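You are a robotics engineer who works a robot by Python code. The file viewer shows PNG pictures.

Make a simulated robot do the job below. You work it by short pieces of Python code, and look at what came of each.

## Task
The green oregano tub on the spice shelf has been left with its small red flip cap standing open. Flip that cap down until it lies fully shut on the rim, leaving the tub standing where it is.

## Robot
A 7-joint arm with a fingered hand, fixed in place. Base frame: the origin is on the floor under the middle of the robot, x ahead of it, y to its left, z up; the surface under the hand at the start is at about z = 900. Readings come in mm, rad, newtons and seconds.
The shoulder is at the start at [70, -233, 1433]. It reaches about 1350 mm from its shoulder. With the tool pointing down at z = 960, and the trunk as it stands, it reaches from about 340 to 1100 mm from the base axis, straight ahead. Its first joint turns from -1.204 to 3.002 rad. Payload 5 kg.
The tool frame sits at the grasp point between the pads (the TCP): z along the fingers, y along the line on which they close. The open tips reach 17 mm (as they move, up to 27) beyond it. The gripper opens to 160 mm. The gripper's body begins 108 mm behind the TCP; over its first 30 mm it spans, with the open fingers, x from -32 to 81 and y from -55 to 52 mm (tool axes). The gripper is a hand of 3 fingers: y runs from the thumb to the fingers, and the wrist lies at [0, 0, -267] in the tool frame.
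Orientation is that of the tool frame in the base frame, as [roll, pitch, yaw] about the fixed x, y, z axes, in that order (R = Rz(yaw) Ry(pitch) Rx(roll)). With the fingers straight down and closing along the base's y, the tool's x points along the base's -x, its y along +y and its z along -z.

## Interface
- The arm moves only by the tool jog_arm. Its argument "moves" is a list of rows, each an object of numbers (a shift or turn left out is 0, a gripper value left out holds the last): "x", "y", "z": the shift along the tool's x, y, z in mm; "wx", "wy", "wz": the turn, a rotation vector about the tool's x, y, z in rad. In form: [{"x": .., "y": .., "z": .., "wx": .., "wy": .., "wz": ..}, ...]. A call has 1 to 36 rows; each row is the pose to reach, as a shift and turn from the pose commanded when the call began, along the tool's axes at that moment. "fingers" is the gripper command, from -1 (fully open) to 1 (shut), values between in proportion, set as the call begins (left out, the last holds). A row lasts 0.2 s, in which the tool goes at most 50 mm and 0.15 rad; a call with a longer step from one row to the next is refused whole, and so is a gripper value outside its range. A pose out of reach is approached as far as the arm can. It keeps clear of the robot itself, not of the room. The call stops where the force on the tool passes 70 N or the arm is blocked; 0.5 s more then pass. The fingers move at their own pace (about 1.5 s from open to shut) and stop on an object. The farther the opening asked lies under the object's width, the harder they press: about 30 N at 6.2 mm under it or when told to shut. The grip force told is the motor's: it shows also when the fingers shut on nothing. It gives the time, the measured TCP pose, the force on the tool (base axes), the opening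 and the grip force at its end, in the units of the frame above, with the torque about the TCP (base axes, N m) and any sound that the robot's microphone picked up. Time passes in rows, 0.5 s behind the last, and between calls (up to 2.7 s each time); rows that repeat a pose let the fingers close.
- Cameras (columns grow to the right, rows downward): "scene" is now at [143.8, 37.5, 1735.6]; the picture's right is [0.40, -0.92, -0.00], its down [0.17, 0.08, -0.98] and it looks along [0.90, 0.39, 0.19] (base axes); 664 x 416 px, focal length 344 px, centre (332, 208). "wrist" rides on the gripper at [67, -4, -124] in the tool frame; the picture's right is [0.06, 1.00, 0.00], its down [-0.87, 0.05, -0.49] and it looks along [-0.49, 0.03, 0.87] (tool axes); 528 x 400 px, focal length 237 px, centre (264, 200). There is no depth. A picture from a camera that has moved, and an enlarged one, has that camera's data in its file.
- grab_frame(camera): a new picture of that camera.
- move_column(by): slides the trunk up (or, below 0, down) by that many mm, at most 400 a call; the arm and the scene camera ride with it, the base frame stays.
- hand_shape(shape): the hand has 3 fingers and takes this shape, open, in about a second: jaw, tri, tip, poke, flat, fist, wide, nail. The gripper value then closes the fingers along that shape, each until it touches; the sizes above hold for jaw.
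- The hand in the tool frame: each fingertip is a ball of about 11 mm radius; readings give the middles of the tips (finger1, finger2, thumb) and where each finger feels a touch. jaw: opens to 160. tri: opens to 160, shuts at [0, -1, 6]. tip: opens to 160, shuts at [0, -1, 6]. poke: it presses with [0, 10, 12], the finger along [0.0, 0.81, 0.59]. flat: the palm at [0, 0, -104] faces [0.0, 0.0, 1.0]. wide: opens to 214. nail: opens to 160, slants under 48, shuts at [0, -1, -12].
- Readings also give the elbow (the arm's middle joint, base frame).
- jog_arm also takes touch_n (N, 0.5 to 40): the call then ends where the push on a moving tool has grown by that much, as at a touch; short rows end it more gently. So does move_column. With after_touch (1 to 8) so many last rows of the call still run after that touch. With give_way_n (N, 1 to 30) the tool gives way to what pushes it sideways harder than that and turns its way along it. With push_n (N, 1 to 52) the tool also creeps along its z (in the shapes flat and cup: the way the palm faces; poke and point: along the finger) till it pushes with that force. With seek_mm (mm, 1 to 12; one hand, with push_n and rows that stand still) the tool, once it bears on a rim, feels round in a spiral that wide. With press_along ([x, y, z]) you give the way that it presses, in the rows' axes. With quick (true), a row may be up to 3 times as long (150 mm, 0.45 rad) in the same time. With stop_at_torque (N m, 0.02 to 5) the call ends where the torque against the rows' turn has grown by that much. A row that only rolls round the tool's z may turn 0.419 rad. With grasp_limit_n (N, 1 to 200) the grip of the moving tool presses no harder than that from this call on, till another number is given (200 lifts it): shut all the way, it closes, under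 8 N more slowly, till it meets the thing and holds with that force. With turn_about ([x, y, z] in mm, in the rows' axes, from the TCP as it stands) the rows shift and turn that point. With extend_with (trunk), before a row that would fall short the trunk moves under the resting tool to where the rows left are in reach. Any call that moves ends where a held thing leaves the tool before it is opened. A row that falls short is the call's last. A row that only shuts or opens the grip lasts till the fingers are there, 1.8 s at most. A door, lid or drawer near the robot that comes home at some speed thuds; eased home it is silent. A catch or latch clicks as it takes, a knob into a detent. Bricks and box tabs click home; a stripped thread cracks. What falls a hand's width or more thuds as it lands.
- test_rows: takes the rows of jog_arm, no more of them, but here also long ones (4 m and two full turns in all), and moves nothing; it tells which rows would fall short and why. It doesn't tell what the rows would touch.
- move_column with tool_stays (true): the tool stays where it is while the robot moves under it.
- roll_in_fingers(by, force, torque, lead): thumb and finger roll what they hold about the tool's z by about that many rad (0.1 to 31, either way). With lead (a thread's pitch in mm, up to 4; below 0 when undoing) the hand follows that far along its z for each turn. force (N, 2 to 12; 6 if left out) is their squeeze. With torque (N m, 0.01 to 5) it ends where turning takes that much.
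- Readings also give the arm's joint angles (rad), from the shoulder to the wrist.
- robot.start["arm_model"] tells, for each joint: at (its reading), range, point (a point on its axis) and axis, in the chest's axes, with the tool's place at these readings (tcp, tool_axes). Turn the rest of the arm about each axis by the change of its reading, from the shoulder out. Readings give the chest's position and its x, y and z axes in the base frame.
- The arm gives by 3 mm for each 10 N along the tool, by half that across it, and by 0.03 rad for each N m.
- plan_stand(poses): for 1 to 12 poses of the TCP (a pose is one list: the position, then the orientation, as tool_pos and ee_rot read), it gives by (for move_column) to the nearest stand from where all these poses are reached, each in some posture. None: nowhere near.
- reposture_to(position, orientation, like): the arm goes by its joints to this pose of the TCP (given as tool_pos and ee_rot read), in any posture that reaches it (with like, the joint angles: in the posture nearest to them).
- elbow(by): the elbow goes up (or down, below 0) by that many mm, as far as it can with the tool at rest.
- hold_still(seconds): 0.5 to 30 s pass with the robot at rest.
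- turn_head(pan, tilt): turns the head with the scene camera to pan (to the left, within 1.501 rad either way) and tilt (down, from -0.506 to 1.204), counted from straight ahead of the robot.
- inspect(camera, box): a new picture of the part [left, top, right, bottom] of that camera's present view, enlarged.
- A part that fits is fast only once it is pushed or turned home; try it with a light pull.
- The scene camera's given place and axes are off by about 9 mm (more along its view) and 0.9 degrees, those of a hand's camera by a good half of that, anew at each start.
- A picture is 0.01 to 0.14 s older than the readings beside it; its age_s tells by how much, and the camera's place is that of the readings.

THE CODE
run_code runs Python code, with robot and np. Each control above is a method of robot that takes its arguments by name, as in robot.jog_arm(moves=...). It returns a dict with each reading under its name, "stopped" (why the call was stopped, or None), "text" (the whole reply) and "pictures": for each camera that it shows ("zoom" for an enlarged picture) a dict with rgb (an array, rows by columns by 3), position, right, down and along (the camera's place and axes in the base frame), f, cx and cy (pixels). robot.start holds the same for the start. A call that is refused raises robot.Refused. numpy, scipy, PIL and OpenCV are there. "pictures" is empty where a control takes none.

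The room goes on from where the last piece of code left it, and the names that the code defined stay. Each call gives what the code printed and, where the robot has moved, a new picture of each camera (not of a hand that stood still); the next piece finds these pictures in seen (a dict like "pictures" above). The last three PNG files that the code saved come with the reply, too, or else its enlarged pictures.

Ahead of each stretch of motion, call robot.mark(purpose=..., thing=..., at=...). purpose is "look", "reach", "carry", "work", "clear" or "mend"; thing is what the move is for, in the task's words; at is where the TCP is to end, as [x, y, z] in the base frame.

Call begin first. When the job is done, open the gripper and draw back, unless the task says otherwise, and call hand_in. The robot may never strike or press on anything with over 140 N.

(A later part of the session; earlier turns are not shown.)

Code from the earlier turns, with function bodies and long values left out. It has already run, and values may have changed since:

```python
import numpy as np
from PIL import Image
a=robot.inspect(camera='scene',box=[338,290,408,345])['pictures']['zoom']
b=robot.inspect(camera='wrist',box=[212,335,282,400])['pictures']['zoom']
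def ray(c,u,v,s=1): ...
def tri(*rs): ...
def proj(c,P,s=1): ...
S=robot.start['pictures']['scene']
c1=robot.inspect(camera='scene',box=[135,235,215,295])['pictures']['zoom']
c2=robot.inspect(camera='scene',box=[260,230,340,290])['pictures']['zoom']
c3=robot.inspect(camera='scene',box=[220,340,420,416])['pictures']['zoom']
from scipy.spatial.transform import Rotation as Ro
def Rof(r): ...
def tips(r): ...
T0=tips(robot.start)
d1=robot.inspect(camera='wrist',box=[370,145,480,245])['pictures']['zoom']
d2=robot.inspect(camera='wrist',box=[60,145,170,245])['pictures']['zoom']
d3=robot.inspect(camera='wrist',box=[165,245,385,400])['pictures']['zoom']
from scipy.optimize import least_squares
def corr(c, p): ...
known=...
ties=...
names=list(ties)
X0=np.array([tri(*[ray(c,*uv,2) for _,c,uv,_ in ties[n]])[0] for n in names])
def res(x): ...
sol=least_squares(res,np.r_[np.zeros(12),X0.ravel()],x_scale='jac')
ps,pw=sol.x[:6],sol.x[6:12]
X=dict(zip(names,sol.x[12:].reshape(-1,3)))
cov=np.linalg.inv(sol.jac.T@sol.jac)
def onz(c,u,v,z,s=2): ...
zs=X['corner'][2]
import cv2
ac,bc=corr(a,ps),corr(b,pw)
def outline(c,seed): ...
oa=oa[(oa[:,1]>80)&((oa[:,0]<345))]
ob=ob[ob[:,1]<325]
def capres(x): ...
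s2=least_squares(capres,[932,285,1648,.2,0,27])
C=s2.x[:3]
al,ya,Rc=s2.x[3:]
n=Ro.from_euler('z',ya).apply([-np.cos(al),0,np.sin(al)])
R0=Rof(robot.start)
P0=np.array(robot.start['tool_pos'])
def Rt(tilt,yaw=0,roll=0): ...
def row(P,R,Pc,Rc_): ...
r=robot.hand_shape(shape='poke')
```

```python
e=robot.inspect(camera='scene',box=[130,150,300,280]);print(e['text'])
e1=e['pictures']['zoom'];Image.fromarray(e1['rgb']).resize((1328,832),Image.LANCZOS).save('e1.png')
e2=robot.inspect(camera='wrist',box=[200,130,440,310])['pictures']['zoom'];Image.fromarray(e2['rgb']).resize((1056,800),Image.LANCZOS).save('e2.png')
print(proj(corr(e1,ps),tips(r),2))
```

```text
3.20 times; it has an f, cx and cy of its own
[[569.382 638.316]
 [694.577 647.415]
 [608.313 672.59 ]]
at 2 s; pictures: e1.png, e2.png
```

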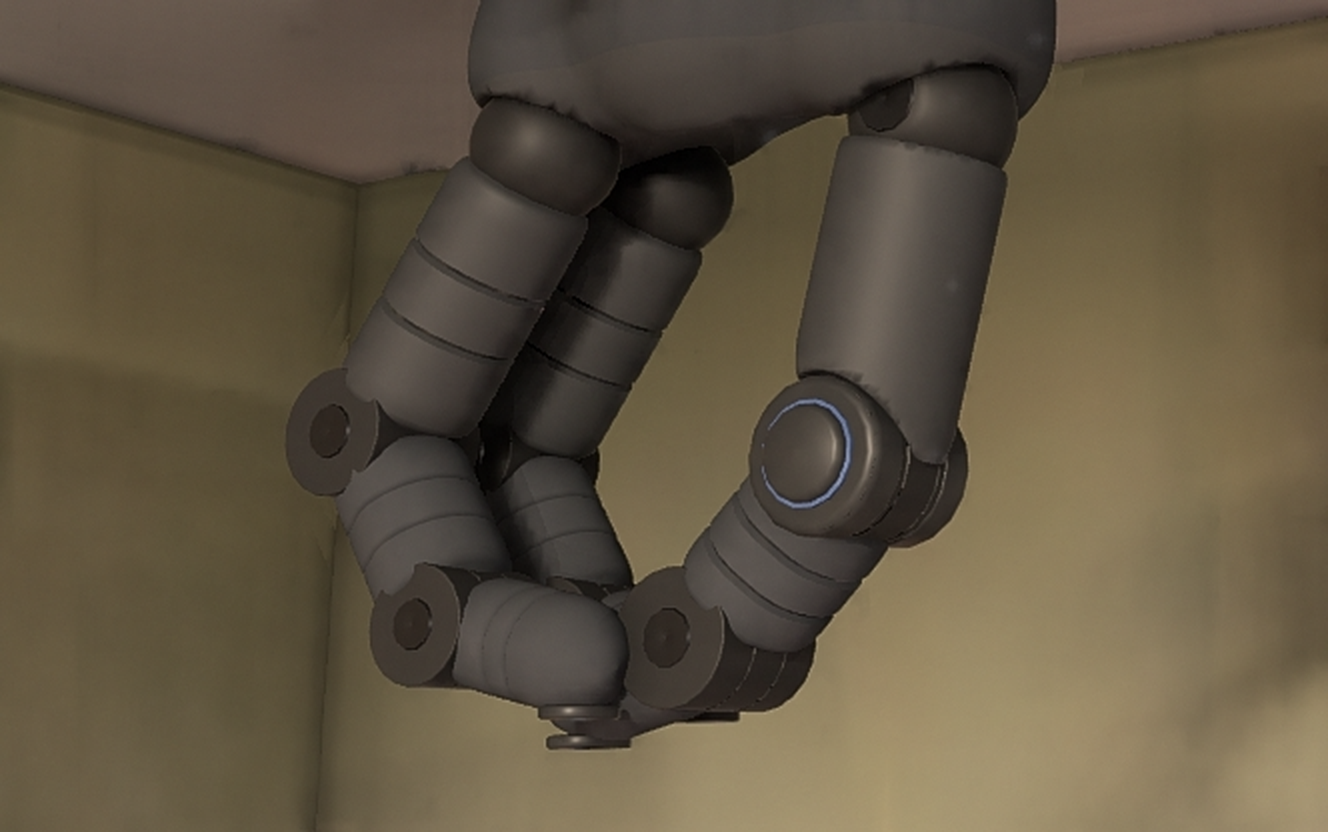

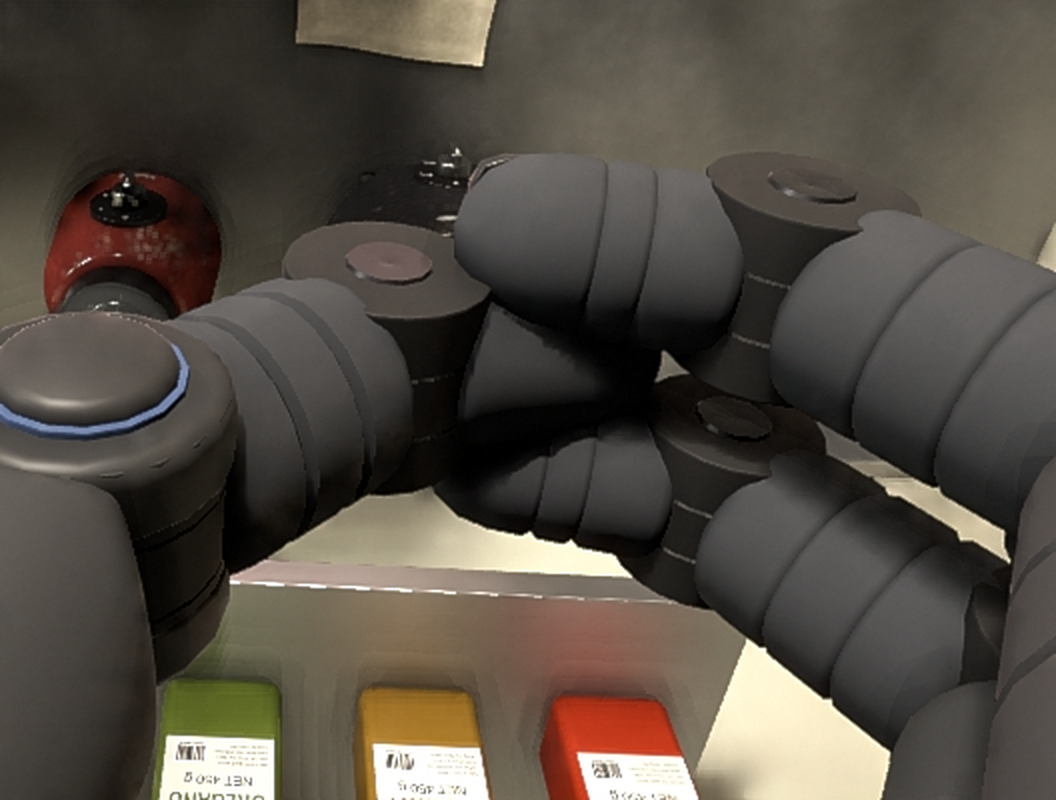

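```python
AM=robot.start['arm_model'];q0=np.array(AM['at']);lim=np.array(AM['range']);JP=np.array(AM['point']);JA=np.array(AM['axis']);JA/=np.linalg.norm(JA,axis=1)[:,None]
CH=np.array(r['chest position']);CA=np.array(r['chest axes']).T
def fk(q,dz=0,pts=False):
    R=np.eye(3);t=np.zeros(3);out=[]
    for i in range(7):
        out.append(R@JP[i]+t)
        Ri=Ro.from_rotvec(JA[i]*(q[i]-q0[i])).as_matrix()
        t=R@(JP[i]-Ri@JP[i])+t;R=R@Ri
    p=R@np.array(AM['tcp'])+t;Rr=R@np.array(AM['tool_axes']).T
    b_=CH+[0,0,dz]
    if pts: return np.array([CA@o+b_ for o in out])
    return CA@p+b_,CA@Rr
print(fk(q0));print(fk(q0,pts=True))
def ik(P,R,qi,dz=0,w=0.3):
    def f(q):
        p,Rr=fk(q,dz);return np.r_[(p-P),Ro.from_matrix(Rr.T@R).as_rotvec()*300,(q-qi)*w]
    s=least_squares(f,np.clip(qi,lim[:,0]+.061,lim[:,1]-.061),bounds=(lim[:,0]+.06,lim[:,1]-.06))
    return s.x,np.linalg.norm(s.fun[:6])
for dz in (0,100):
  for tilt in (20,30,40,50):
    for yaw in (0,30):
        q,e_=ik(np.array([960,285,1680]),Rt(tilt,yaw),q0,dz)
        print(dz,tilt,yaw,q,round(e_,1),fk(q,dz,True)[3].round())
```

```text
(array([ 448.107,  299.674, 1745.605]), array([[-1.   ,  0.   ,  0.002],
       [ 0.   ,  1.   , -0.   ],
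       [-0.002, -0.   , -1.   ]]))
[[  70.303 -145.6   1432.833]
 [  70.303 -233.6   1432.798]
 [ 150.373 -212.059 1579.552]
 [ 345.838 -126.392 1911.864]
 [ 521.434  256.783 1972.656]
 [ 447.46   299.667 2012.41 ]
 [ 447.584  299.689 1957.409]]
0 20 0 [ 2.123 -0.341 -2.506  0.115  1.405  1.947 -2.872] 80.5 [ 530.  -24. 1681.]
0 20 30 [ 2.163 -0.341 -2.483  0.197  1.406  1.947 -2.942] 134.5 [ 520.  -24. 1699.]
0 30 0 [ 2.13  -0.341 -2.506  0.095  1.406  1.947 -2.896] 100.6 [ 529.  -24. 1684.]
0 30 30 [ 2.157 -0.341 -2.506  0.144  1.406  1.927 -2.942] 146.1 [ 522.  -24. 1696.]
0 40 0 [ 2.148 -0.341 -2.506  0.095  1.406  1.947 -2.911] 136.4 [ 524.  -24. 1692.]
0 40 30 [ 2.149 -0.341 -2.506  0.095  1.406  1.914 -2.942] 168.9 [ 524.  -24. 1693.]
0 50 0 [ 2.165 -0.341 -2.506  0.095  1.406  1.947 -2.927] 178.9 [ 520.  -24. 1700.]
0 50 30 [ 2.166 -0.341 -2.506  0.095  1.406  1.914 -2.942] 200.8 [ 519.  -24. 1700.]
100 20 0 [ 2.034 -0.341 -2.506  0.128  1.406  1.947 -2.873] 82.3 [ 551.  -24. 1739.]
100 20 30 [ 2.084 -0.341 -2.502  0.228  1.406  1.947 -2.942] 135.6 [ 540.  -24. 1763.]
100 30 0 [ 2.035 -0.341 -2.506  0.095  1.406  1.947 -2.905] 116.0 [ 550.  -24. 1739.]
100 30 30 [ 2.076 -0.341 -2.506  0.175  1.406  1.947 -2.942] 157.5 [ 542.  -24. 1759.]
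100 40 0 [ 2.052 -0.341 -2.506  0.095  1.406  1.947 -2.921] 157.9 [ 547.  -24. 1748.]
100 40 30 [ 2.063 -0.341 -2.506  0.114  1.406  1.934 -2.942] 187.9 [ 544.  -24. 1753.]
100 50 0 [ 2.07  -0.341 -2.506  0.095  1.406  1.947 -2.937] 203.1 [ 543.  -24. 1756.]
100 50 30 [ 2.071 -0.341 -2.506  0.095  1.406  1.927 -2.942] 223.5 [ 543.  -24. 1757.]
at 2 s; pictures: none, as the robot has not moved
```

```python
def rotm(ax,t):
    K=np.array([[0,-ax[2],ax[1]],[ax[2],0,-ax[0]],[-ax[1],ax[0],0]]);return np.eye(3)+np.sin(t)*K+(1-np.cos(t))*K@K
TA=np.array(AM['tool_axes']).T;TP=np.array(AM['tcp'])
def fkj(q,dz=0):
    R=np.eye(3);t=np.zeros(3);o=[];ax=[]
    for i in range(7):
        o.append(R@JP[i]+t);ax.append(R@JA[i]);Ri=rotm(JA[i],q[i]-q0[i]);t=R@(JP[i]-Ri@JP[i])+t;R=R@Ri
    b_=CH+[0,0,dz];o=np.array(o)@CA.T+b_;ax=np.array(ax)@CA.T;p=CA@(R@TP+t)+b_
    return p,CA@R@TA,np.r_[np.cross(ax,p-o).T,ax.T*300],o
def ik2(P,R,qi,dz=0,m=.1,it=80):
    q=np.clip(qi,lim[:,0]+m,lim[:,1]-m)
    for k in range(it):
        p,Rr,J,o=fkj(q,dz);e_=np.r_[P-p,Ro.from_matrix(R@Rr.T).as_rotvec()*300]
        if np.linalg.norm(e_)<.5: break
        free=np.ones(7,bool)
        for _ in range(3):
            Jf=J*free;dq=Jf.T@np.linalg.solve(Jf@Jf.T+100*np.eye(6),e_)
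            bad=((q<=lim[:,0]+m+1e-6)&(dq<0))|((q>=lim[:,1]-m-1e-6)&(dq>0))
            if not bad.any():break
            free&=~bad
        dq*=min(1,.4/max(abs(dq).max(),1e-9));q=np.clip(q+dq,lim[:,0]+m,lim[:,1]-m)
    return q,np.linalg.norm(e_)
rng=np.random.default_rng(0)
def best(P,R,dz,N=14):
    out=[]
    for k in range(N):
        qi=q0 if k==0 else rng.uniform(lim[:,0],lim[:,1])
        q,e_=ik2(P,R,qi,dz)
        if e_<1: out.append((np.linalg.norm(q-q0),q))
    return min(out,key=lambda t:t[0]) if out else None
for dz in (0,100):
  for tilt in (30,45):
    for spin in (0,45,90,135,180,-135,-90,-45):
        R=Rt(tilt)@rotm([0,0,1],np.radians(spin));o=best(np.array([960,285,1685.]),R,dz)
        print(dz,tilt,spin,None if o is None else (round(o[0],2),o[1],fkj(o[1],dz)[3][3].round()))
```

```text
0 30 0 None
0 30 45 None
0 30 90 None
0 30 135 None
0 30 180 None
0 30 -135 None
0 30 -90 None
0 30 -45 None
0 45 0 None
0 45 45 None
0 45 90 None
0 45 135 None
0 45 180 None
0 45 -135 None
0 45 -90 None
0 45 -45 None
100 30 0 None
100 30 45 None
100 30 90 None
100 30 135 None
100 30 180 None
100 30 -135 None
100 30 -90 None
100 30 -45 None
100 45 0 (np.float64(4.6), array([ 2.438, -0.276, -2.184,  1.054, -1.035,  0.369,  1.407]), array([ 431.,  -51., 1924.]))
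100 45 45 (np.float64(5.22), array([ 2.471, -0.295, -2.254,  1.074, -0.963,  0.421,  2.248]), array([ 417.,  -42., 1933.]))
100 45 90 (np.float64(5.95), array([ 2.232, -0.209, -1.762,  0.94 , -1.366, -0.001,  2.731]), array([ 502.,  -81., 1860.]))
100 45 135 (np.float64(2.97), array([ 2.454, -0.285, -2.217,  1.064, -1.001,  0.394, -2.494]), array([ 425.,  -47., 1928.]))
100 45 180 (np.float64(2.91), array([ 2.483, -0.301, -2.278,  1.08 , -0.937,  0.437, -1.66 ]), array([ 413.,  -39., 1935.]))
100 45 -135 (np.float64(3.23), array([ 2.416, -0.265, -2.14 ,  1.043, -1.078,  0.334, -0.981]), array([ 440.,  -56., 1919.]))
100 45 -90 (np.float64(3.5), array([ 2.483, -0.301, -2.279,  1.081, -0.936,  0.438, -0.088]), array([ 412.,  -39., 1935.]))
100 45 -45 (np.float64(4.12), array([ 2.347, -0.237, -2.   ,  1.003, -1.2  ,  0.217,  0.497]), array([ 465.,  -68., 1899.]))
at 2 s; pictures: none, as the robot has not moved
```

```python
t=robot.test_rows(moves=[{'x':0}]);print(t['text']);print(tips(r))
def best(P,R,dz,N=6):
    out=[]
    for k in range(N):
        qi=np.array([2.3,-.25,-2,1,-.8,.4,rng.uniform(-2.5,2.5)])+rng.normal(0,.3,7)
        q,e_=ik2(P,R,qi,dz,it=50)
        if e_<1: out.append((np.linalg.norm(q-q0),q))
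    return min(out,key=lambda t:t[0]) if out else None
for dz in (0,60,100):
  for tilt in (30,35,40,50,60,70):
    for yaw in (0,20,40,60):
        R=Rt(tilt,yaw)@rotm([0,0,1],np.pi);o=best(np.array([960,285,1680.]),R,dz)
        if o: print(dz,tilt,yaw,round(o[0],2),o[1],fkj(o[1],dz)[3][3].round())
```

```text
every row is in reach
fingertips at the last pose, as now bent (base frame): [[437.0, 325.0, 1764.0], [467.0, 325.0, 1764.0], [452.0, 331.0, 1760.0]]
[[ 437.877  324.697 1764.261]
 [ 468.376  324.379 1764.07 ]
 [ 453.665  330.691 1759.218]]
0 30 40 2.59 [ 2.402 -0.269 -2.304  0.667 -0.847  1.056 -2.457] [ 449.  -57. 1810.]
0 30 60 1.98 [ 2.406 -0.208 -2.464  0.733 -0.213  1.215 -2.267] [ 457.  -94. 1817.]
0 35 20 2.4 [ 2.535 -0.295 -2.466  0.887 -0.59   0.914 -1.857] [ 397.  -48. 1852.]
0 35 40 2.13 [ 2.515 -0.202 -2.466  0.934 -0.312  0.949 -1.996] [ 414.  -98. 1857.]
0 35 60 1.89 [ 2.44  -0.152 -2.466  0.859 -0.07   1.08  -2.156] [ 449. -125. 1835.]
0 40 20 2.39 [ 2.582 -0.262 -2.466  1.012 -0.5    0.774 -1.767] [ 380.  -65. 1872.]
0 40 40 2.14 [ 2.548 -0.163 -2.466  1.043 -0.234  0.81  -1.936] [ 403. -119. 1873.]
0 40 60 1.87 [ 2.463 -0.107 -2.466  0.958  0.013  0.952 -2.105] [ 442. -150. 1847.]
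0 50 0 2.98 [ 2.511 -0.301 -2.213  0.963 -1.035  0.416 -1.784] [ 399.  -38. 1846.]
0 50 20 2.48 [ 2.644 -0.222 -2.466  1.199 -0.412  0.504 -1.67 ] [ 355.  -87. 1896.]
0 50 40 2.23 [ 2.592 -0.104 -2.466  1.218 -0.142  0.541 -1.883] [ 386. -152. 1892.]
0 50 60 1.94 [ 2.491 -0.034 -2.466  1.12   0.119  0.709 -2.069] [ 433. -191. 1861.]
0 60 0 3.0 [ 2.582 -0.291 -2.275  1.151 -0.91   0.231 -1.607] [ 372.  -45. 1869.]
0 60 20 2.63 [ 2.681 -0.201 -2.466  1.342 -0.375  0.239 -1.616] [ 339.  -99. 1909.]
0 60 40 2.38 [ 2.612 -0.058 -2.466  1.356 -0.082  0.278 -1.872] [ 378. -177. 1901.]
0 60 60 2.05 [ 2.498  0.025 -2.466  1.248  0.201  0.476 -2.076] [ 431. -224. 1865.]
0 70 0 3.12 [ 2.617 -0.3   -2.309  1.276 -0.868  0.022 -1.493] [ 357.  -41. 1878.]
0 70 20 2.82 [ 2.695 -0.192 -2.466  1.453 -0.364 -0.023 -1.579] [ 333. -103. 1913.]
0 70 40 2.55 [ 2.61  -0.023 -2.464  1.466 -0.029  0.021 -1.888] [ 380. -197. 1901.]
0 70 60 2.19 [ 2.481  0.076 -2.457  1.35   0.274  0.257 -2.116] [ 438. -252. 1859.]
60 30 20 2.43 [ 2.482 -0.301 -2.451  0.897 -0.642  0.93  -1.894] [ 417.  -44. 1893.]
60 30 40 2.17 [ 2.471 -0.221 -2.466  0.946 -0.369  0.969 -2.039] [ 430.  -87. 1900.]
60 30 60 1.97 [ 2.41  -0.176 -2.466  0.885 -0.174  1.086 -2.242] [ 459. -112. 1882.]
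60 35 20 2.4 [ 2.533 -0.27  -2.461  1.025 -0.526  0.798 -1.781] [ 400.  -61. 1915.]
60 35 40 2.16 [ 2.506 -0.181 -2.465  1.056 -0.282  0.833 -1.97 ] [ 419. -109. 1917.]
60 35 60 1.94 [ 2.434 -0.129 -2.466  0.986 -0.073  0.963 -2.174] [ 453. -138. 1895.]
60 40 0 3.18 [ 2.356 -0.301 -2.033  0.804 -1.264  0.394 -1.995] [ 454.  -35. 1853.]
60 40 20 2.42 [ 2.571 -0.248 -2.466  1.127 -0.461  0.665 -1.716] [ 386.  -73. 1930.]
60 40 40 2.19 [ 2.533 -0.148 -2.466  1.15  -0.222  0.699 -1.929] [ 410. -127. 1929.]
60 40 60 1.94 [ 2.451 -0.088 -2.466  1.072 -0.001  0.842 -2.137] [ 448. -161. 1904.]
60 50 0 2.92 [ 2.528 -0.301 -2.29   1.108 -0.912  0.384 -1.63 ] [ 394.  -40. 1910.]
60 50 20 2.54 [ 2.622 -0.218 -2.466  1.291 -0.399  0.4   -1.641] [ 366.  -89. 1950.]
60 50 40 2.3 [ 2.566 -0.095 -2.466  1.306 -0.142  0.435 -1.892] [ 398. -157. 1944.]
60 50 60 2.02 [ 2.468 -0.02  -2.466  1.214  0.101  0.609 -2.114] [ 443. -199. 1913.]
60 60 0 3.02 [ 2.574 -0.301 -2.316  1.251 -0.854  0.171 -1.509] [ 376.  -40. 1924.]
60 60 20 2.71 [ 2.65  -0.203 -2.466  1.419 -0.374  0.137 -1.595] [ 354.  -97. 1960.]
60 60 40 2.46 [ 2.577 -0.053 -2.466  1.432 -0.083  0.177 -1.891] [ 395. -180. 1950.]
60 60 60 2.13 [ 2.465  0.037 -2.466  1.328  0.189  0.386 -2.128] [ 445. -231. 1913.]
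60 70 0 3.2 [ 2.577 -0.301 -2.306  1.349 -0.877 -0.065 -1.437] [ 374.  -40. 1925.]
60 70 20 3.02 [ 2.537 -0.078 -2.257  1.504 -0.559 -0.191 -1.732] [ 407. -161. 1938.]
60 70 40 2.63 [ 2.566 -0.021 -2.466  1.531 -0.025 -0.077 -1.915] [ 400. -198. 1948.]
60 70 60 2.26 [ 2.442  0.082 -2.466  1.417  0.28   0.175 -2.168] [ 454. -256. 1904.]
100 30 20 2.4 [ 2.482 -0.288 -2.463  0.989 -0.568  0.861 -1.819] [ 419.  -51. 1935.]
100 30 40 2.18 [ 2.462 -0.208 -2.464  1.022 -0.347  0.894 -2.018] [ 435.  -94. 1938.]
100 30 60 2.45 [ 2.325 -0.131 -2.214  0.893 -0.658  0.957 -2.634] [ 489. -130. 1895.]
100 35 20 2.41 [ 2.524 -0.263 -2.466  1.099 -0.49   0.728 -1.742] [ 405.  -65. 1953.]
100 35 40 2.19 [ 2.492 -0.172 -2.464  1.122 -0.273  0.76  -1.963] [ 426. -114. 1953.]
100 35 60 1.97 [ 2.422 -0.118 -2.466  1.054 -0.077  0.891 -2.189] [ 458. -144. 1931.]
100 40 0 2.96 [ 2.419 -0.301 -2.208  0.969 -1.057  0.491 -1.788] [ 436.  -38. 1914.]
100 40 20 2.45 [ 2.556 -0.243 -2.465  1.19  -0.445  0.595 -1.693] [ 393.  -76. 1966.]
100 40 40 2.23 [ 2.513 -0.139 -2.459  1.209 -0.227  0.628 -1.936] [ 419. -132. 1963.]
100 40 60 1.99 [ 2.434 -0.077 -2.459  1.132 -0.022  0.774 -2.168] [ 455. -167. 1938.]
100 50 0 2.92 [ 2.518 -0.301 -2.308  1.175 -0.873  0.336 -1.569] [ 399.  -40. 1947.]
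100 50 20 2.58 [ 2.6   -0.218 -2.466  1.342 -0.395  0.332 -1.628] [ 375.  -89. 1983.]
100 50 40 2.49 [ 2.46  -0.009 -2.276  1.347 -0.363  0.336 -2.065] [ 443. -200. 1953.]
100 50 60 2.28 [ 2.35   0.078 -2.212  1.261 -0.228  0.536 -2.378] [ 486. -247. 1912.]
100 60 0 3.08 [ 2.539 -0.294 -2.3    1.297 -0.867  0.102 -1.484] [ 391.  -44. 1955.]
100 60 20 2.76 [ 2.623 -0.206 -2.466  1.462 -0.376  0.071 -1.585] [ 366.  -96. 1991.]
100 60 40 2.51 [ 2.548 -0.051 -2.466  1.475 -0.084  0.111 -1.905] [ 408. -182. 1980.]
100 60 60 2.19 [ 2.437  0.043 -2.466  1.372  0.183  0.329 -2.162] [ 457. -234. 1942.]
100 70 0 3.26 [ 2.538 -0.301 -2.297  1.386 -0.894 -0.128 -1.408] [ 390.  -40. 1953.]
100 70 20 2.97 [ 2.623 -0.204 -2.466  1.554 -0.378 -0.188 -1.552] [ 366.  -97. 1992.]
100 70 40 2.68 [ 2.531 -0.019 -2.466  1.566 -0.023 -0.139 -1.937] [ 416. -199. 1976.]
100 70 60 2.67 [ 2.115  0.29  -1.887  1.455 -0.252  0.129 -2.621] [ 545. -360. 1807.]
at 2 s; pictures: scene, wrist
```

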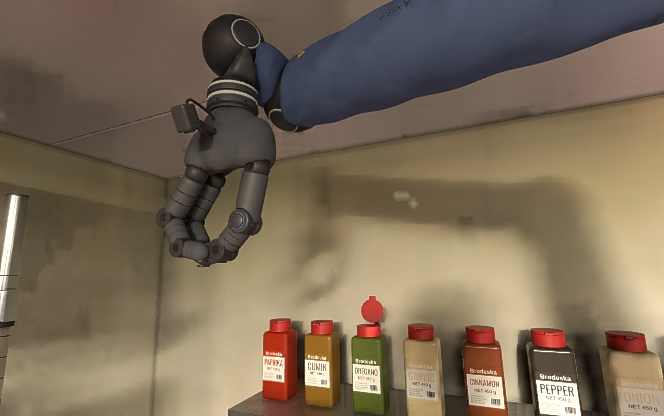

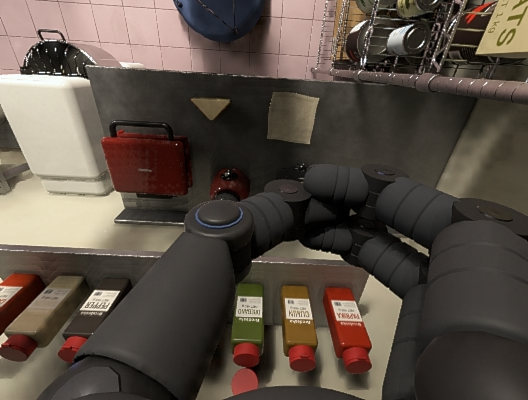

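```python
Sc=corr(S,ps)
p,d=ray(Sc,500,122);print('ceiling',p+d*(1051-p[0])/d[0])
Rw=Rt(35,40)@rotm([0,0,1],np.pi);print(Rw)
Ppre=np.array([890,262,1745.])
qg,e_=ik2(Ppre,Rw,np.array([2.45,-.15,-2.3,1.0,-.4,.9,-2.05]),0,m=.15);print(qg,e_)
qs=np.array(r['joint angles'])
for s in np.linspace(0,1,11):
    p,R,J,o=fkj(qs+(qg-qs)*s);print(round(s,1),p.round(),R[:,2].round(2),R[:,0].round(2),o[3].round(),o[5].round())
```

```text
ceiling [1051.     -28.314 2093.546]
[[ 0.628  0.643  0.439]
 [ 0.527 -0.766  0.369]
 [ 0.574  0.    -0.819]]
[ 2.631 -0.122 -2.352  1.048 -0.461  0.958 -2.07 ] 0.3815392433781403
0.0 [ 448.  299. 1746.] [ 0.  0. -1.] [-1.  0. -0.] [ 346. -127. 1912.] [ 448.  299. 2012.]
0.1 [ 449.  308. 1744.] [-0.11  0.   -0.99] [-0.97  0.22  0.11] [ 348. -128. 1911.] [ 479.  308. 2009.]
0.2 [ 458.  325. 1744.] [-0.21  0.05 -0.98] [-0.87  0.44  0.21] [ 350. -129. 1910.] [ 513.  312. 2004.]
0.3 [ 479.  346. 1744.] [-0.27  0.13 -0.96] [-0.73  0.62  0.29] [ 352. -130. 1909.] [ 550.  312. 1999.]
0.4 [ 512.  367. 1744.] [-0.28  0.23 -0.93] [-0.53  0.77  0.35] [ 354. -131. 1908.] [ 587.  306. 1993.]
0.5 [ 559.  384. 1744.] [-0.24  0.33 -0.91] [-0.31  0.86  0.4 ] [ 356. -132. 1907.] [ 625.  295. 1987.]
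0.6 [ 618.  391. 1743.] [-0.16  0.42 -0.89] [-0.08  0.89  0.44] [ 357. -133. 1907.] [ 661.  278. 1981.]
0.7 [ 685.  384. 1742.] [-0.03  0.48 -0.88] [0.14 0.87 0.47] [ 359. -135. 1906.] [ 695.  256. 1975.]
0.8 [ 756.  361. 1741.] [ 0.12  0.5  -0.86] [0.34 0.79 0.51] [ 361. -136. 1905.] [ 725.  229. 1970.]
0.9 [ 826.  320. 1742.] [ 0.28  0.46 -0.84] [0.51 0.67 0.54] [ 362. -137. 1904.] [ 751.  198. 1966.]
1.0 [ 890.  262. 1745.] [ 0.44  0.37 -0.82] [0.63 0.53 0.57] [ 364. -139. 1904.] [ 772.  164. 1964.]
at 2 s; pictures: none, as the robot has not moved
```

```python
for uv in [(300,157),(660,93),(400,140)]:
    p,d=ray(Sc,*uv);print('ceiling',p+d*(1051-p[0])/d[0])
Pc=np.array(r['tool_pos']);Rcur=Rof(r)
def ease(n,k=3):
    v=np.minimum(1,np.minimum(np.arange(1,n+1),np.arange(n,0,-1))/k);return np.cumsum(v)/v.sum()
def maxstep(rows):
    P=np.array([[0,0,0]]+[[m['x'],m['y'],m['z']] for m in rows]);Rr=Ro.from_rotvec([[0,0,0]]+[[m['wx'],m['wy'],m['wz']] for m in rows])
    return np.linalg.norm(np.diff(P,axis=0),axis=1).max(),(Rr[:-1].inv()*Rr[1:]).magnitude().max()
off=Pc-fkj(qs)[0]
cands={}
for bl in (0,0.5,1):
    rows=[];q=qs.copy();zs_=[];worst=0
    for s in ease(22):
        p,R,J,o=fkj(qs+(qg-qs)*s);p=p+off*(1-s)
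        P=bl*p+(1-bl)*(Pc+(Ppre-Pc)*s)
        rows.append(row(P,R,Pc,Rcur));q,e_=ik2(P-off*(1-s),R,q,m=0);o=fkj(q)[3];zs_.append(o[3:6,2]);worst=max(worst,e_)
    cands[bl]=rows
    print(bl,maxstep(rows),np.max(zs_,0),worst,q,robot.test_rows(moves=rows)['text'])
```

```text
ceiling [1051.     535.452 2091.268]
ceiling [1051.    -336.964 2097.023]
ceiling [1051.     221.54  2091.093]
0 (np.float64(21.915452881471634), np.float64(0.13153898383727863)) [1917.038 1971.487 2012.316] 0.499618110288192 [ 2.692 -0.174 -2.566  1.078 -0.046  0.987 -1.759] every row is in reach
fingertips at the last pose, as now bent (base frame): [[905.0, 244.0, 1772.0], [886.0, 228.0, 1755.0], [901.0, 233.0, 1760.0]]
0.5 (np.float64(30.8166457867019), np.float64(0.13153898383727863)) [1915.361 1971.639 2012.146] 0.48670460320590714 [ 2.693 -0.173 -2.566  1.079 -0.046  0.987 -1.759] every row is in reach
fingertips at the last pose, as now bent (base frame): [[905.0, 244.0, 1772.0], [886.0, 228.0, 1755.0], [901.0, 233.0, 1760.0]]
1 (np.float64(42.374372705592286), np.float64(0.13153898383727863)) [1914.541 1971.772 2011.956] 0.44039882102029193 [ 2.693 -0.173 -2.566  1.08  -0.046  0.987 -1.759] every row is in reach
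fingertips at the last pose, as now bent (base frame): [[905.0, 244.0, 1772.0], [886.0, 228.0, 1755.0], [901.0, 233.0, 1760.0]]
at 2 s; pictures: scene, wrist
```

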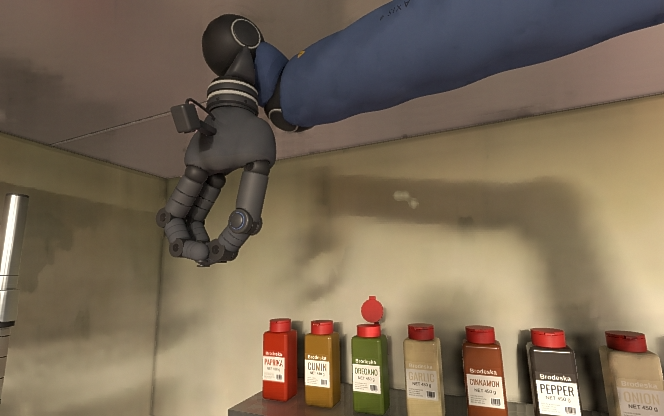

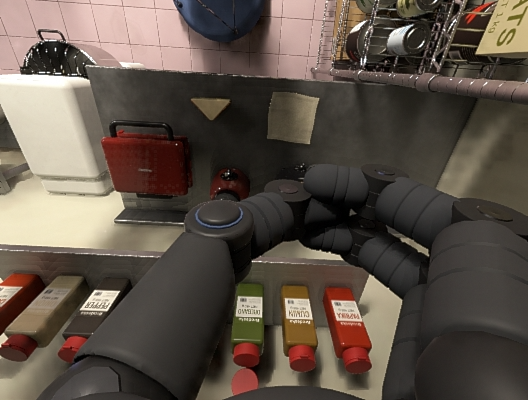

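```python
Ppre=np.array([850,240,1742.])
rows=[]
for s in ease(22):
    p,R,J,o=fkj(qs+(qg-qs)*s)
    rows.append(row(Pc+(Ppre-Pc)*s,R,Pc,Rcur))
t=robot.test_rows(moves=rows);print(t['text'])
if t['text'].startswith('every row'):
    robot.mark(purpose='reach',thing='red flip cap of the oregano tub',at=Ppre.tolist())
    r=robot.jog_arm(moves=rows,fingers=-1);print(r['text'])
```

```text
every row is in reach
fingertips at the last pose, as now bent (base frame): [[865.0, 222.0, 1769.0], [846.0, 206.0, 1752.0], [861.0, 211.0, 1757.0]]
t: 7.3
tool_pos: [848.7, 241.4, 1742.1]
ee_rot: [3.136, -0.616, 0.705]
force: [-0.4, 0.0, -1.0]
ft_torque: [-0.01, -0.04, 0.03]
gripper_width: 0.0
finger_force: 0.0
shape: poke
fingertips: [[14.8, 25.5, -22.5], [-14.9, 25.7, -23.6], [0.5, 31.6, -20.4]]
joint angles: [2.768, -0.096, -2.475, 1.239, -0.176, 0.918, -1.843]
elbow: [302.1, -153.8, 1939.6]
joints allow a turn about the tool's z of: [5.585, -1.222]
trunk travel left (down, up): [-823.0, 117.0]
chest position: [5.5, -1.6, 1432.0]
chest axes: [[1.0, 0.0, -0.0036], [0.0, 1.0, 0.0009], [0.0036, -0.0009, 1.0]]
head pan, tilt: [0.41, -0.19]
at 7 s; pictures: scene, wrist
```

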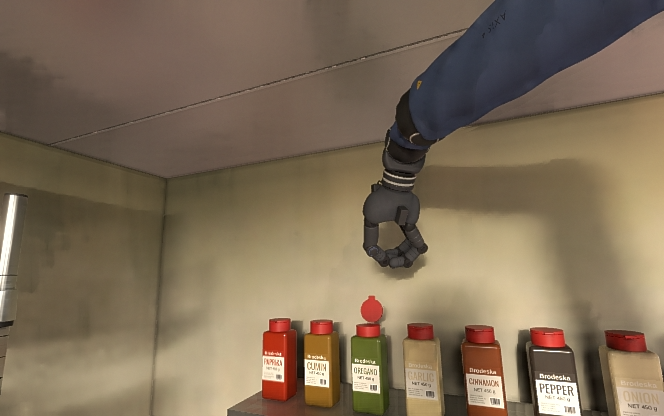

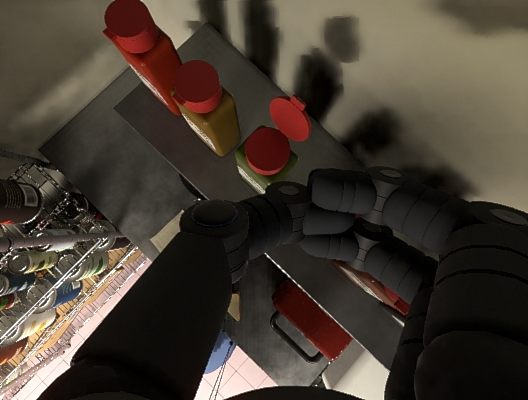

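```python
rp=r
f1=robot.inspect(camera='wrist',box=[220,85,340,185])['pictures']['zoom']
f2=robot.inspect(camera='wrist',box=[90,0,330,180])['pictures']['zoom']
f3=robot.inspect(camera='scene',box=[345,225,445,345])['pictures']['zoom']
def sv(c,n,g=1.0):
    im=(255*(c['rgb']/255.)**g).astype(np.uint8);h,w=im.shape[:2];Image.fromarray(im).resize((2*w,2*h),Image.LANCZOS).save(n)
sv(f1,'f1.png',.7);sv(f2,'f2.png',.7);sv(f3,'f3.png',.8)
print(proj(corr(f1,pw),[X['rim'],C,[934.8,285.3,1680.1]],2));print(proj(corr(f2,pw),[X['ctop'],X['ptop']],2));print(proj(corr(f3,ps),tips(r),2))
```

```text
[[445.233 499.85 ]
 [613.202 270.76 ]
 [689.782 111.033]]
[[473.404 350.697]
 [166.117  66.99 ]]
[[622.593 206.911]
 [664.016 258.572]
 [658.53  238.472]]
at 7 s; pictures: f1.png, f2.png, f3.png
```

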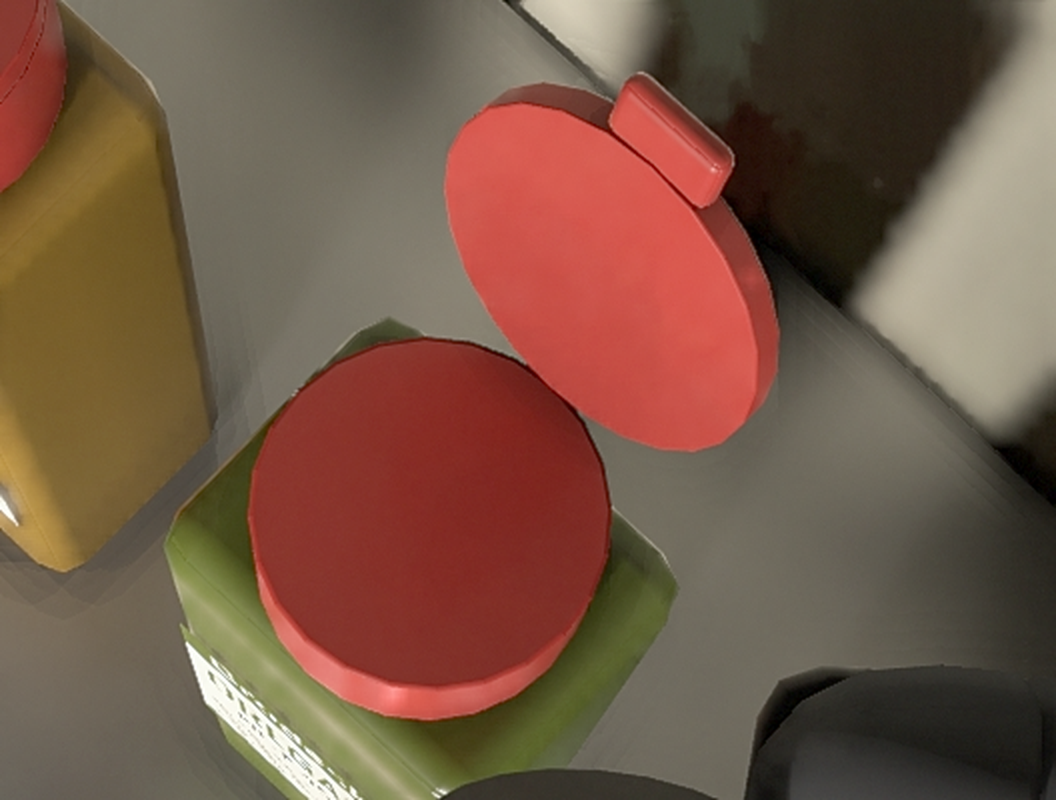

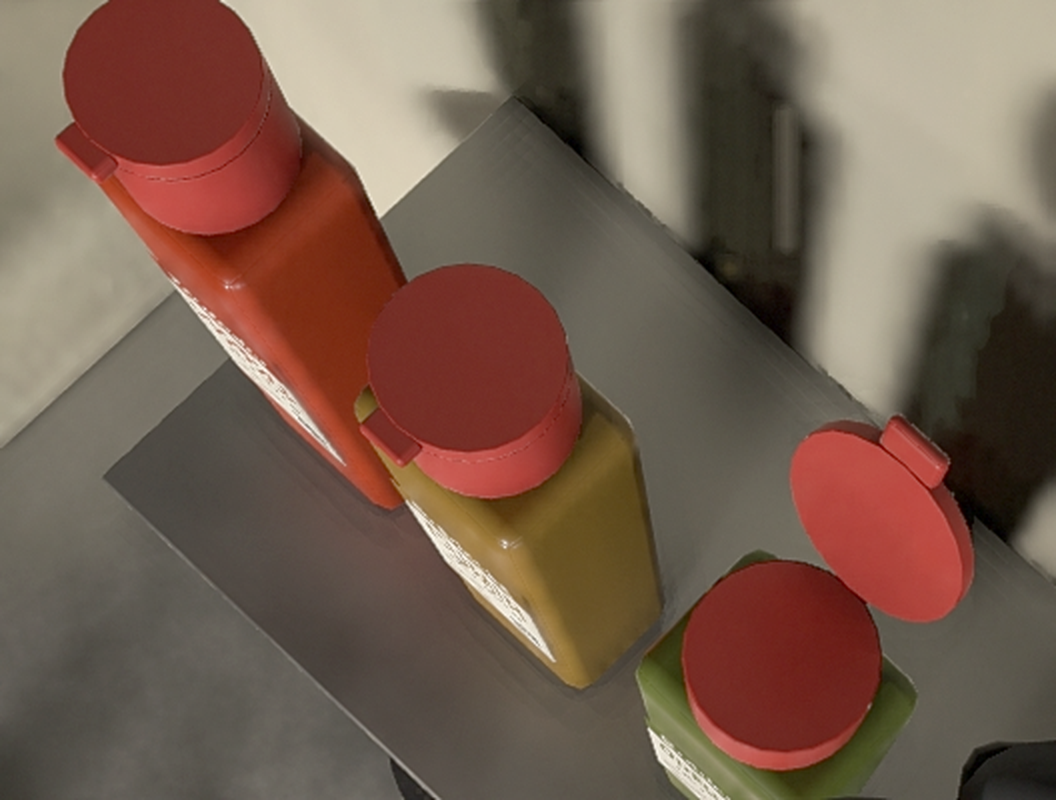

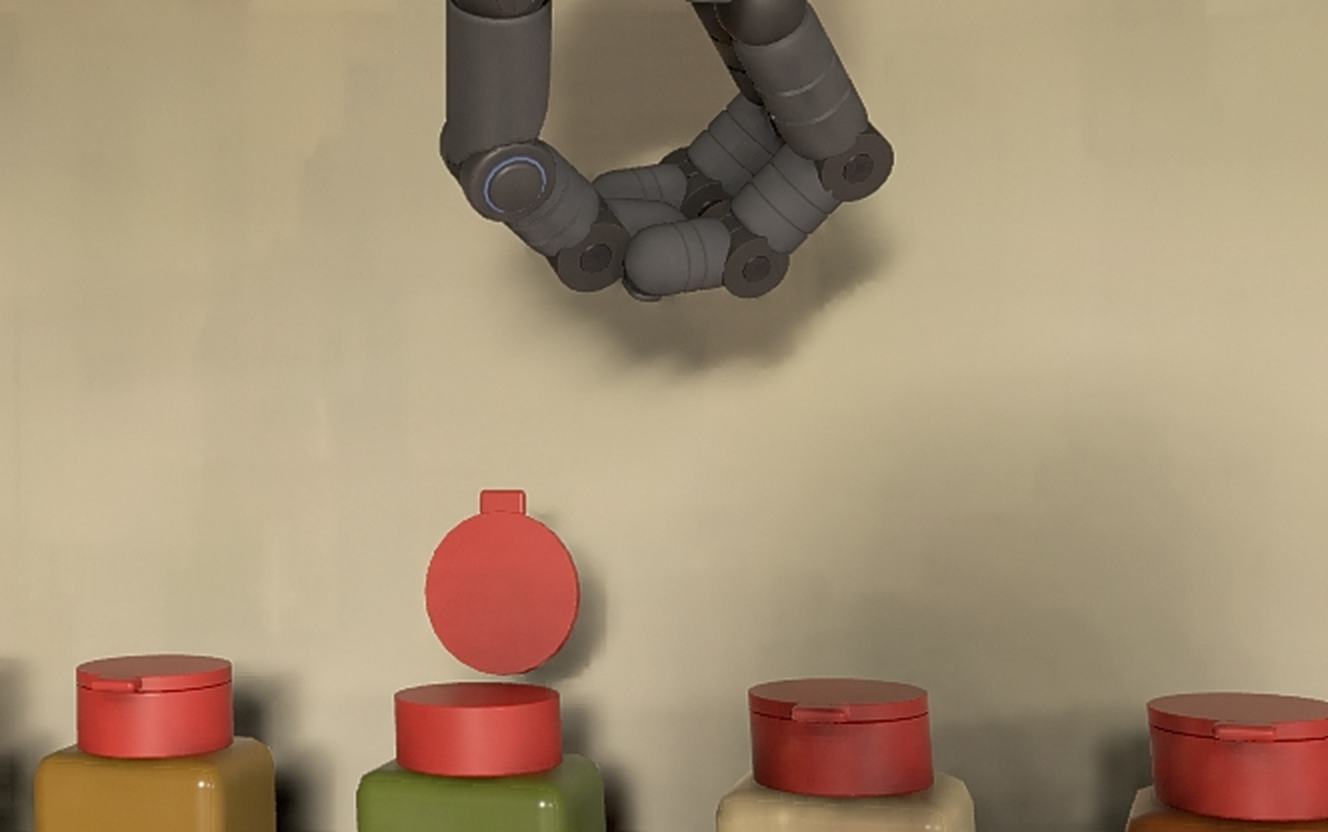

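```python
T1=tips(rp)
known.append(('s',f3,T1[1],(662,258),3))
ties['rim']+= [('w',f1,(430,512),4),('s',f3,(477.5,696.5),2)]
ties['ctop']+=[('w',f2,(468,357),2.5)]
ties['ptop']+=[('w',f2,(164,73),3)]
ties['corner']+=[('w',f2,(103,477),2.5)]
ties['tab']=[('s',a,(649,92),5),('w',f1,(685,120),5),('s',f3,(503,491),2)]
names=list(ties);X['tab']=np.array([935,285,1680.])
sol=least_squares(res,np.r_[ps,pw,np.array([X[n] for n in names]).ravel()],x_scale='jac')
ps,pw=sol.x[:6],sol.x[6:12];print(ps,pw,sol.cost);X=dict(zip(names,sol.x[12:].reshape(-1,3)))
cov=np.linalg.inv(sol.jac.T@sol.jac);print('sd rim',np.sqrt(np.diag(cov))[12:15])
for n in ('rim','capb','tab','ctop','ptop','oTL','oTR','corner'): print(n,X[n])
ac,bc=corr(a,ps),corr(b,pw)
s2=least_squares(capres,s2.x);print(s2.x,np.degrees(s2.x[3:5]),np.std(s2.fun))
Rp=Rof(rp);Pp=np.array(rp['tool_pos'])
def intool(c,uv,xt):
    p,d=ray(c,*uv,2);p=Rp.T@(p-Pp);d=Rp.T@d;return p+d*(xt-p[0])/d[0]
fc=corr(f3,ps)
for n,uv,xt in [('f dist',(757,268),-28),('f mid',(859,168),-29),('t dist',(594,259),-13),('t mid',(514,187),-16),('nail',(644,298),-19)]: print(n,intool(fc,uv,xt))
```

```text
[-1.508 -0.704  6.451 -0.004  0.002  0.02 ] [-4.984  1.919 -2.57  -0.006 -0.006 -0.002] 15.574266056808796
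sd rim [0.917 0.627 1.015]
rim [ 897.225  284.816 1620.116]
capb [ 924.163  284.225 1622.171]
tab [ 934.026  284.767 1680.064]
ctop [ 896.681  396.532 1625.549]
ptop [ 896.65   507.977 1625.731]
oTL [ 868.836  313.317 1546.591]
oTR [ 868.933  255.456 1546.521]
corner [ 798.251  577.486 1449.402]
[ 926.96   285.027 1648.28     0.186   -0.03    25.831] [10.666 -1.707] 0.13054241029362837
f dist [-28.     48.017 -28.373]
f mid [-29.     71.286 -62.381]
t dist [-13.      4.112 -22.497]
t mid [-16.    -27.661 -49.124]
nail [-19.     19.732 -12.663]
at 7 s; pictures: none, as the robot has not moved
```

```python
H=np.array([923.6,284.8,1622.3]);Bt=np.array(rp['fingertips'][1])
def seg(p,q_,n=8): return np.linspace(p,q_,n)
parts={}
for nm,x in (('near',-15),('far',15)):
    parts[nm+'_tip']=(np.array([[x,25.7,-23.6]]),11)
    parts[nm+'_dist']=(seg([x,30,-24.3],[x,49,-28]),11)
    parts[nm+'_mid']=(seg([x,49,-28],[x,71,-62]),12)
    parts[nm+'_prox']=(seg([x,71,-62],[x,45,-108]),13)
    parts[nm+'_nail']=(np.array([[x+i,j,-12.5] for i in(-4,4) for j in (17,25)]),1.5)
    parts[nm+'_disc']=(np.array([[x+i,49+12*np.cos(t),-28+12*np.sin(t)] for i in(-12,12) for t in np.arange(0,6.3,.5)]),.1)
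parts['t_dist']=(seg([0,31,-20.4],[0,4,-22.5]),11.5);parts['t_mid']=(seg([0,4,-22.5],[0,-28,-49]),13);parts['t_prox']=(seg([0,-28,-49],[0,-42,-108]),14)
parts['t_disc']=(np.array([[i,4+13*np.cos(t),-22.5+13*np.sin(t)] for i in(-12,12) for t in np.arange(0,6.3,.5)]),.1)
def capdist(P,phi):
    u=np.array([-np.cos(phi),0,np.sin(phi)]);n=np.array([np.sin(phi),0,np.cos(phi)]);q=P-H
    ru,ry,h=q@u,q[:,1],q@n
    dr=np.hypot(ru-26.4,ry)-26;dh=np.abs(h-.8)-2.5
    d1=np.hypot(np.maximum(dr,0),np.maximum(dh,0))+np.minimum(np.maximum(dr,dh),0)
    d2=np.linalg.norm(np.maximum(np.abs(np.c_[ru-55,ry,h-.5])-[4,8,1.8],0),axis=1)
    return np.minimum(d1,d2)
def ball(phi,rr,h=14.3): return H+rr*np.array([-np.cos(phi),0,np.sin(phi)])+h*np.array([np.sin(phi),0,np.cos(phi)])
for roll in (0,6):
  Rk=Rw@rotm([1,0,0],np.radians(-roll));print('roll',roll,Rk[:,1],Rk[:,2])
  for deg in (100.7,80,60,40,20,10,0):
    phi=np.radians(deg);B=ball(phi,40+7*deg/100);P=B-Rk@Bt
    ds={k:round(float((capdist(P+v@Rk.T,phi)-rad).min()),1) for k,(v,rad) in parts.items()}
    print(deg,B.round(1),P.round(),sorted(ds.items(),key=lambda t:t[1])[:5])
```

```text
roll 0 [ 0.643 -0.766  0.   ] [ 0.439  0.369 -0.819]
100.7 [ 946.4  284.8 1665.9] [ 950.  321. 1655.] [('t_mid', -0.7), ('near_tip', -0.1), ('t_dist', 0.8), ('t_disc', 0.8), ('near_dist', 2.3)]
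80 [ 929.8  284.8 1669.7] [ 933.  321. 1659.] [('near_tip', -0.1), ('t_mid', 0.8), ('t_dist', 2.3), ('near_dist', 2.4), ('t_disc', 3.0)]
60 [ 913.9  284.8 1667.7] [ 917.  321. 1657.] [('near_tip', -0.1), ('near_nail', 0.9), ('t_disc', 1.3), ('near_dist', 2.3), ('t_mid', 2.3)]
40 [ 900.   284.8 1660.8] [ 903.  321. 1650.] [('near_nail', -1.4), ('near_tip', -0.1), ('t_disc', 0.6), ('near_dist', 1.9), ('t_mid', 3.8)]
20 [ 889.6  284.8 1649.9] [ 893.  321. 1639.] [('near_nail', -2.4), ('near_tip', -0.1), ('near_dist', 1.3), ('near_disc', 1.8), ('t_disc', 2.0)]
10 [ 886.   284.8 1643.5] [ 889.  321. 1633.] [('near_nail', -2.3), ('near_tip', -0.1), ('near_disc', -0.1), ('near_dist', 0.9), ('t_disc', 2.4)]
0 [ 883.6  284.8 1636.6] [ 887.  321. 1626.] [('near_disc', -2.2), ('near_nail', -1.9), ('near_tip', -0.1), ('near_dist', 0.5), ('near_mid', 2.5)]
roll 6 [ 0.593 -0.8    0.086] [ 0.504  0.287 -0.815]
100.7 [ 946.4  284.8 1665.9] [ 952.  320. 1653.] [('t_mid', -0.6), ('near_tip', -0.1), ('t_dist', 0.9), ('t_disc', 1.4), ('near_dist', 1.9)]
80 [ 929.8  284.8 1669.7] [ 936.  320. 1657.] [('near_tip', -0.1), ('t_mid', 0.5), ('t_dist', 2.0), ('near_dist', 2.3), ('t_disc', 2.8)]
60 [ 913.9  284.8 1667.7] [ 920.  320. 1655.] [('near_tip', -0.1), ('near_nail', 1.6), ('t_mid', 1.6), ('t_disc', 2.2), ('near_dist', 2.3)]
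40 [ 900.   284.8 1660.8] [ 906.  320. 1648.] [('near_nail', -1.2), ('t_disc', -0.2), ('near_tip', -0.1), ('near_dist', 2.0), ('t_mid', 2.7)]
20 [ 889.6  284.8 1649.9] [ 896.  320. 1637.] [('near_nail', -2.6), ('near_tip', -0.1), ('t_disc', 0.3), ('near_dist', 1.6), ('near_disc', 3.1)]
10 [ 886.   284.8 1643.5] [ 892.  320. 1631.] [('near_nail', -2.8), ('near_tip', -0.1), ('t_disc', 1.1), ('near_dist', 1.2), ('near_disc', 1.5)]
0 [ 883.6  284.8 1636.6] [ 890.  320. 1624.] [('near_nail', -2.6), ('near_tip', -0.1), ('near_disc', -0.1), ('near_dist', 0.9), ('t_disc', 1.5)]
at 7 s; pictures: none, as the robot has not moved
```

```python
Rk=Rw@rotm([1,0,0],np.radians(-6));H[1]=284.8;dy=np.array([0,1.5,0])
Pcmd,Rcmd=Ppre.copy(),fkj(qg)[1]   # last commanded pose
B0=Pcmd+Rcmd@Bt;Bb=ball(np.radians(100.7),47,14.3+10)+dy
ctrl=np.array([B0,[900,255,1745],[975,288,1735],Bb])
def bez(t): return (1-t)**3*ctrl[0]+3*(1-t)**2*t*ctrl[1]+3*(1-t)*t*t*ctrl[2]+t**3*ctrl[3]
wrel=Ro.from_matrix(Rcmd.T@Rk).as_rotvec()
rows=[]
for s in ease(12):
    R=Rcmd@Ro.from_rotvec(wrel*min(1,s*1.4)).as_matrix();B=bez(s);P=B-R@Bt
    ds={k:round(float((capdist(P+v@R.T,np.radians(100.7))-rad).min()),1) for k,(v,rad) in parts.items()}
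    print(B.round(),min(ds.items(),key=lambda t:t[1]),max((P+v@R.T)[:,0].max()+rad for v,rad in parts.values()).round())
    rows.append(row(P,R,Pcmd,Rcmd))
print(maxstep(rows),P)
extra=[row(ball(np.radians(dg),40+7*dg/100)+dy-Rk@Bt,Rk,Pcmd,Rcmd) for dg in (100,80,60,40,20,0)]
print(robot.test_rows(moves=rows+extra)['text'])
Pend=P
```

```text
[ 852.  209. 1752.] ('far_nail', 107.3) 901.0
[ 863.  219. 1750.] ('t_dist', 96.7) 912.0
[ 880.  232. 1747.] ('t_dist', 80.1) 929.0
[ 897.  245. 1744.] ('t_dist', 65.9) 946.0
[ 914.  255. 1739.] ('near_nail', 51.5) 962.0
[ 929.  265. 1732.] ('near_nail', 39.0) 976.0
[ 941.  273. 1724.] ('near_nail', 30.1) 989.0
[ 951.  279. 1713.] ('near_nail', 22.7) 998.0
[ 957.  283. 1700.] ('near_tip', 17.4) 1004.0
[ 959.  286. 1684.] ('near_tip', 11.6) 1006.0
[ 958.  286. 1671.] ('t_disc', 8.8) 1005.0
[ 956.  286. 1664.] ('t_mid', 5.7) 1003.0
(np.float64(22.328756442297397), np.float64(0.014653913431669639)) [ 962.204  321.479 1651.09 ]
would fall short: row 7, 8, 9, 10 (row 7: the arm would meet the robot's body; short by 4.0 mm and 0.0 rad; another posture of the arm reaches the last pose; with extend_with the robot looks for a place from which the rows are in reach)
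fingertips at the last pose, as now bent (base frame): [[901.0, 302.0, 1655.0], [882.0, 287.0, 1638.0], [897.0, 291.0, 1645.0]]
at 7 s; pictures: scene, wrist
```

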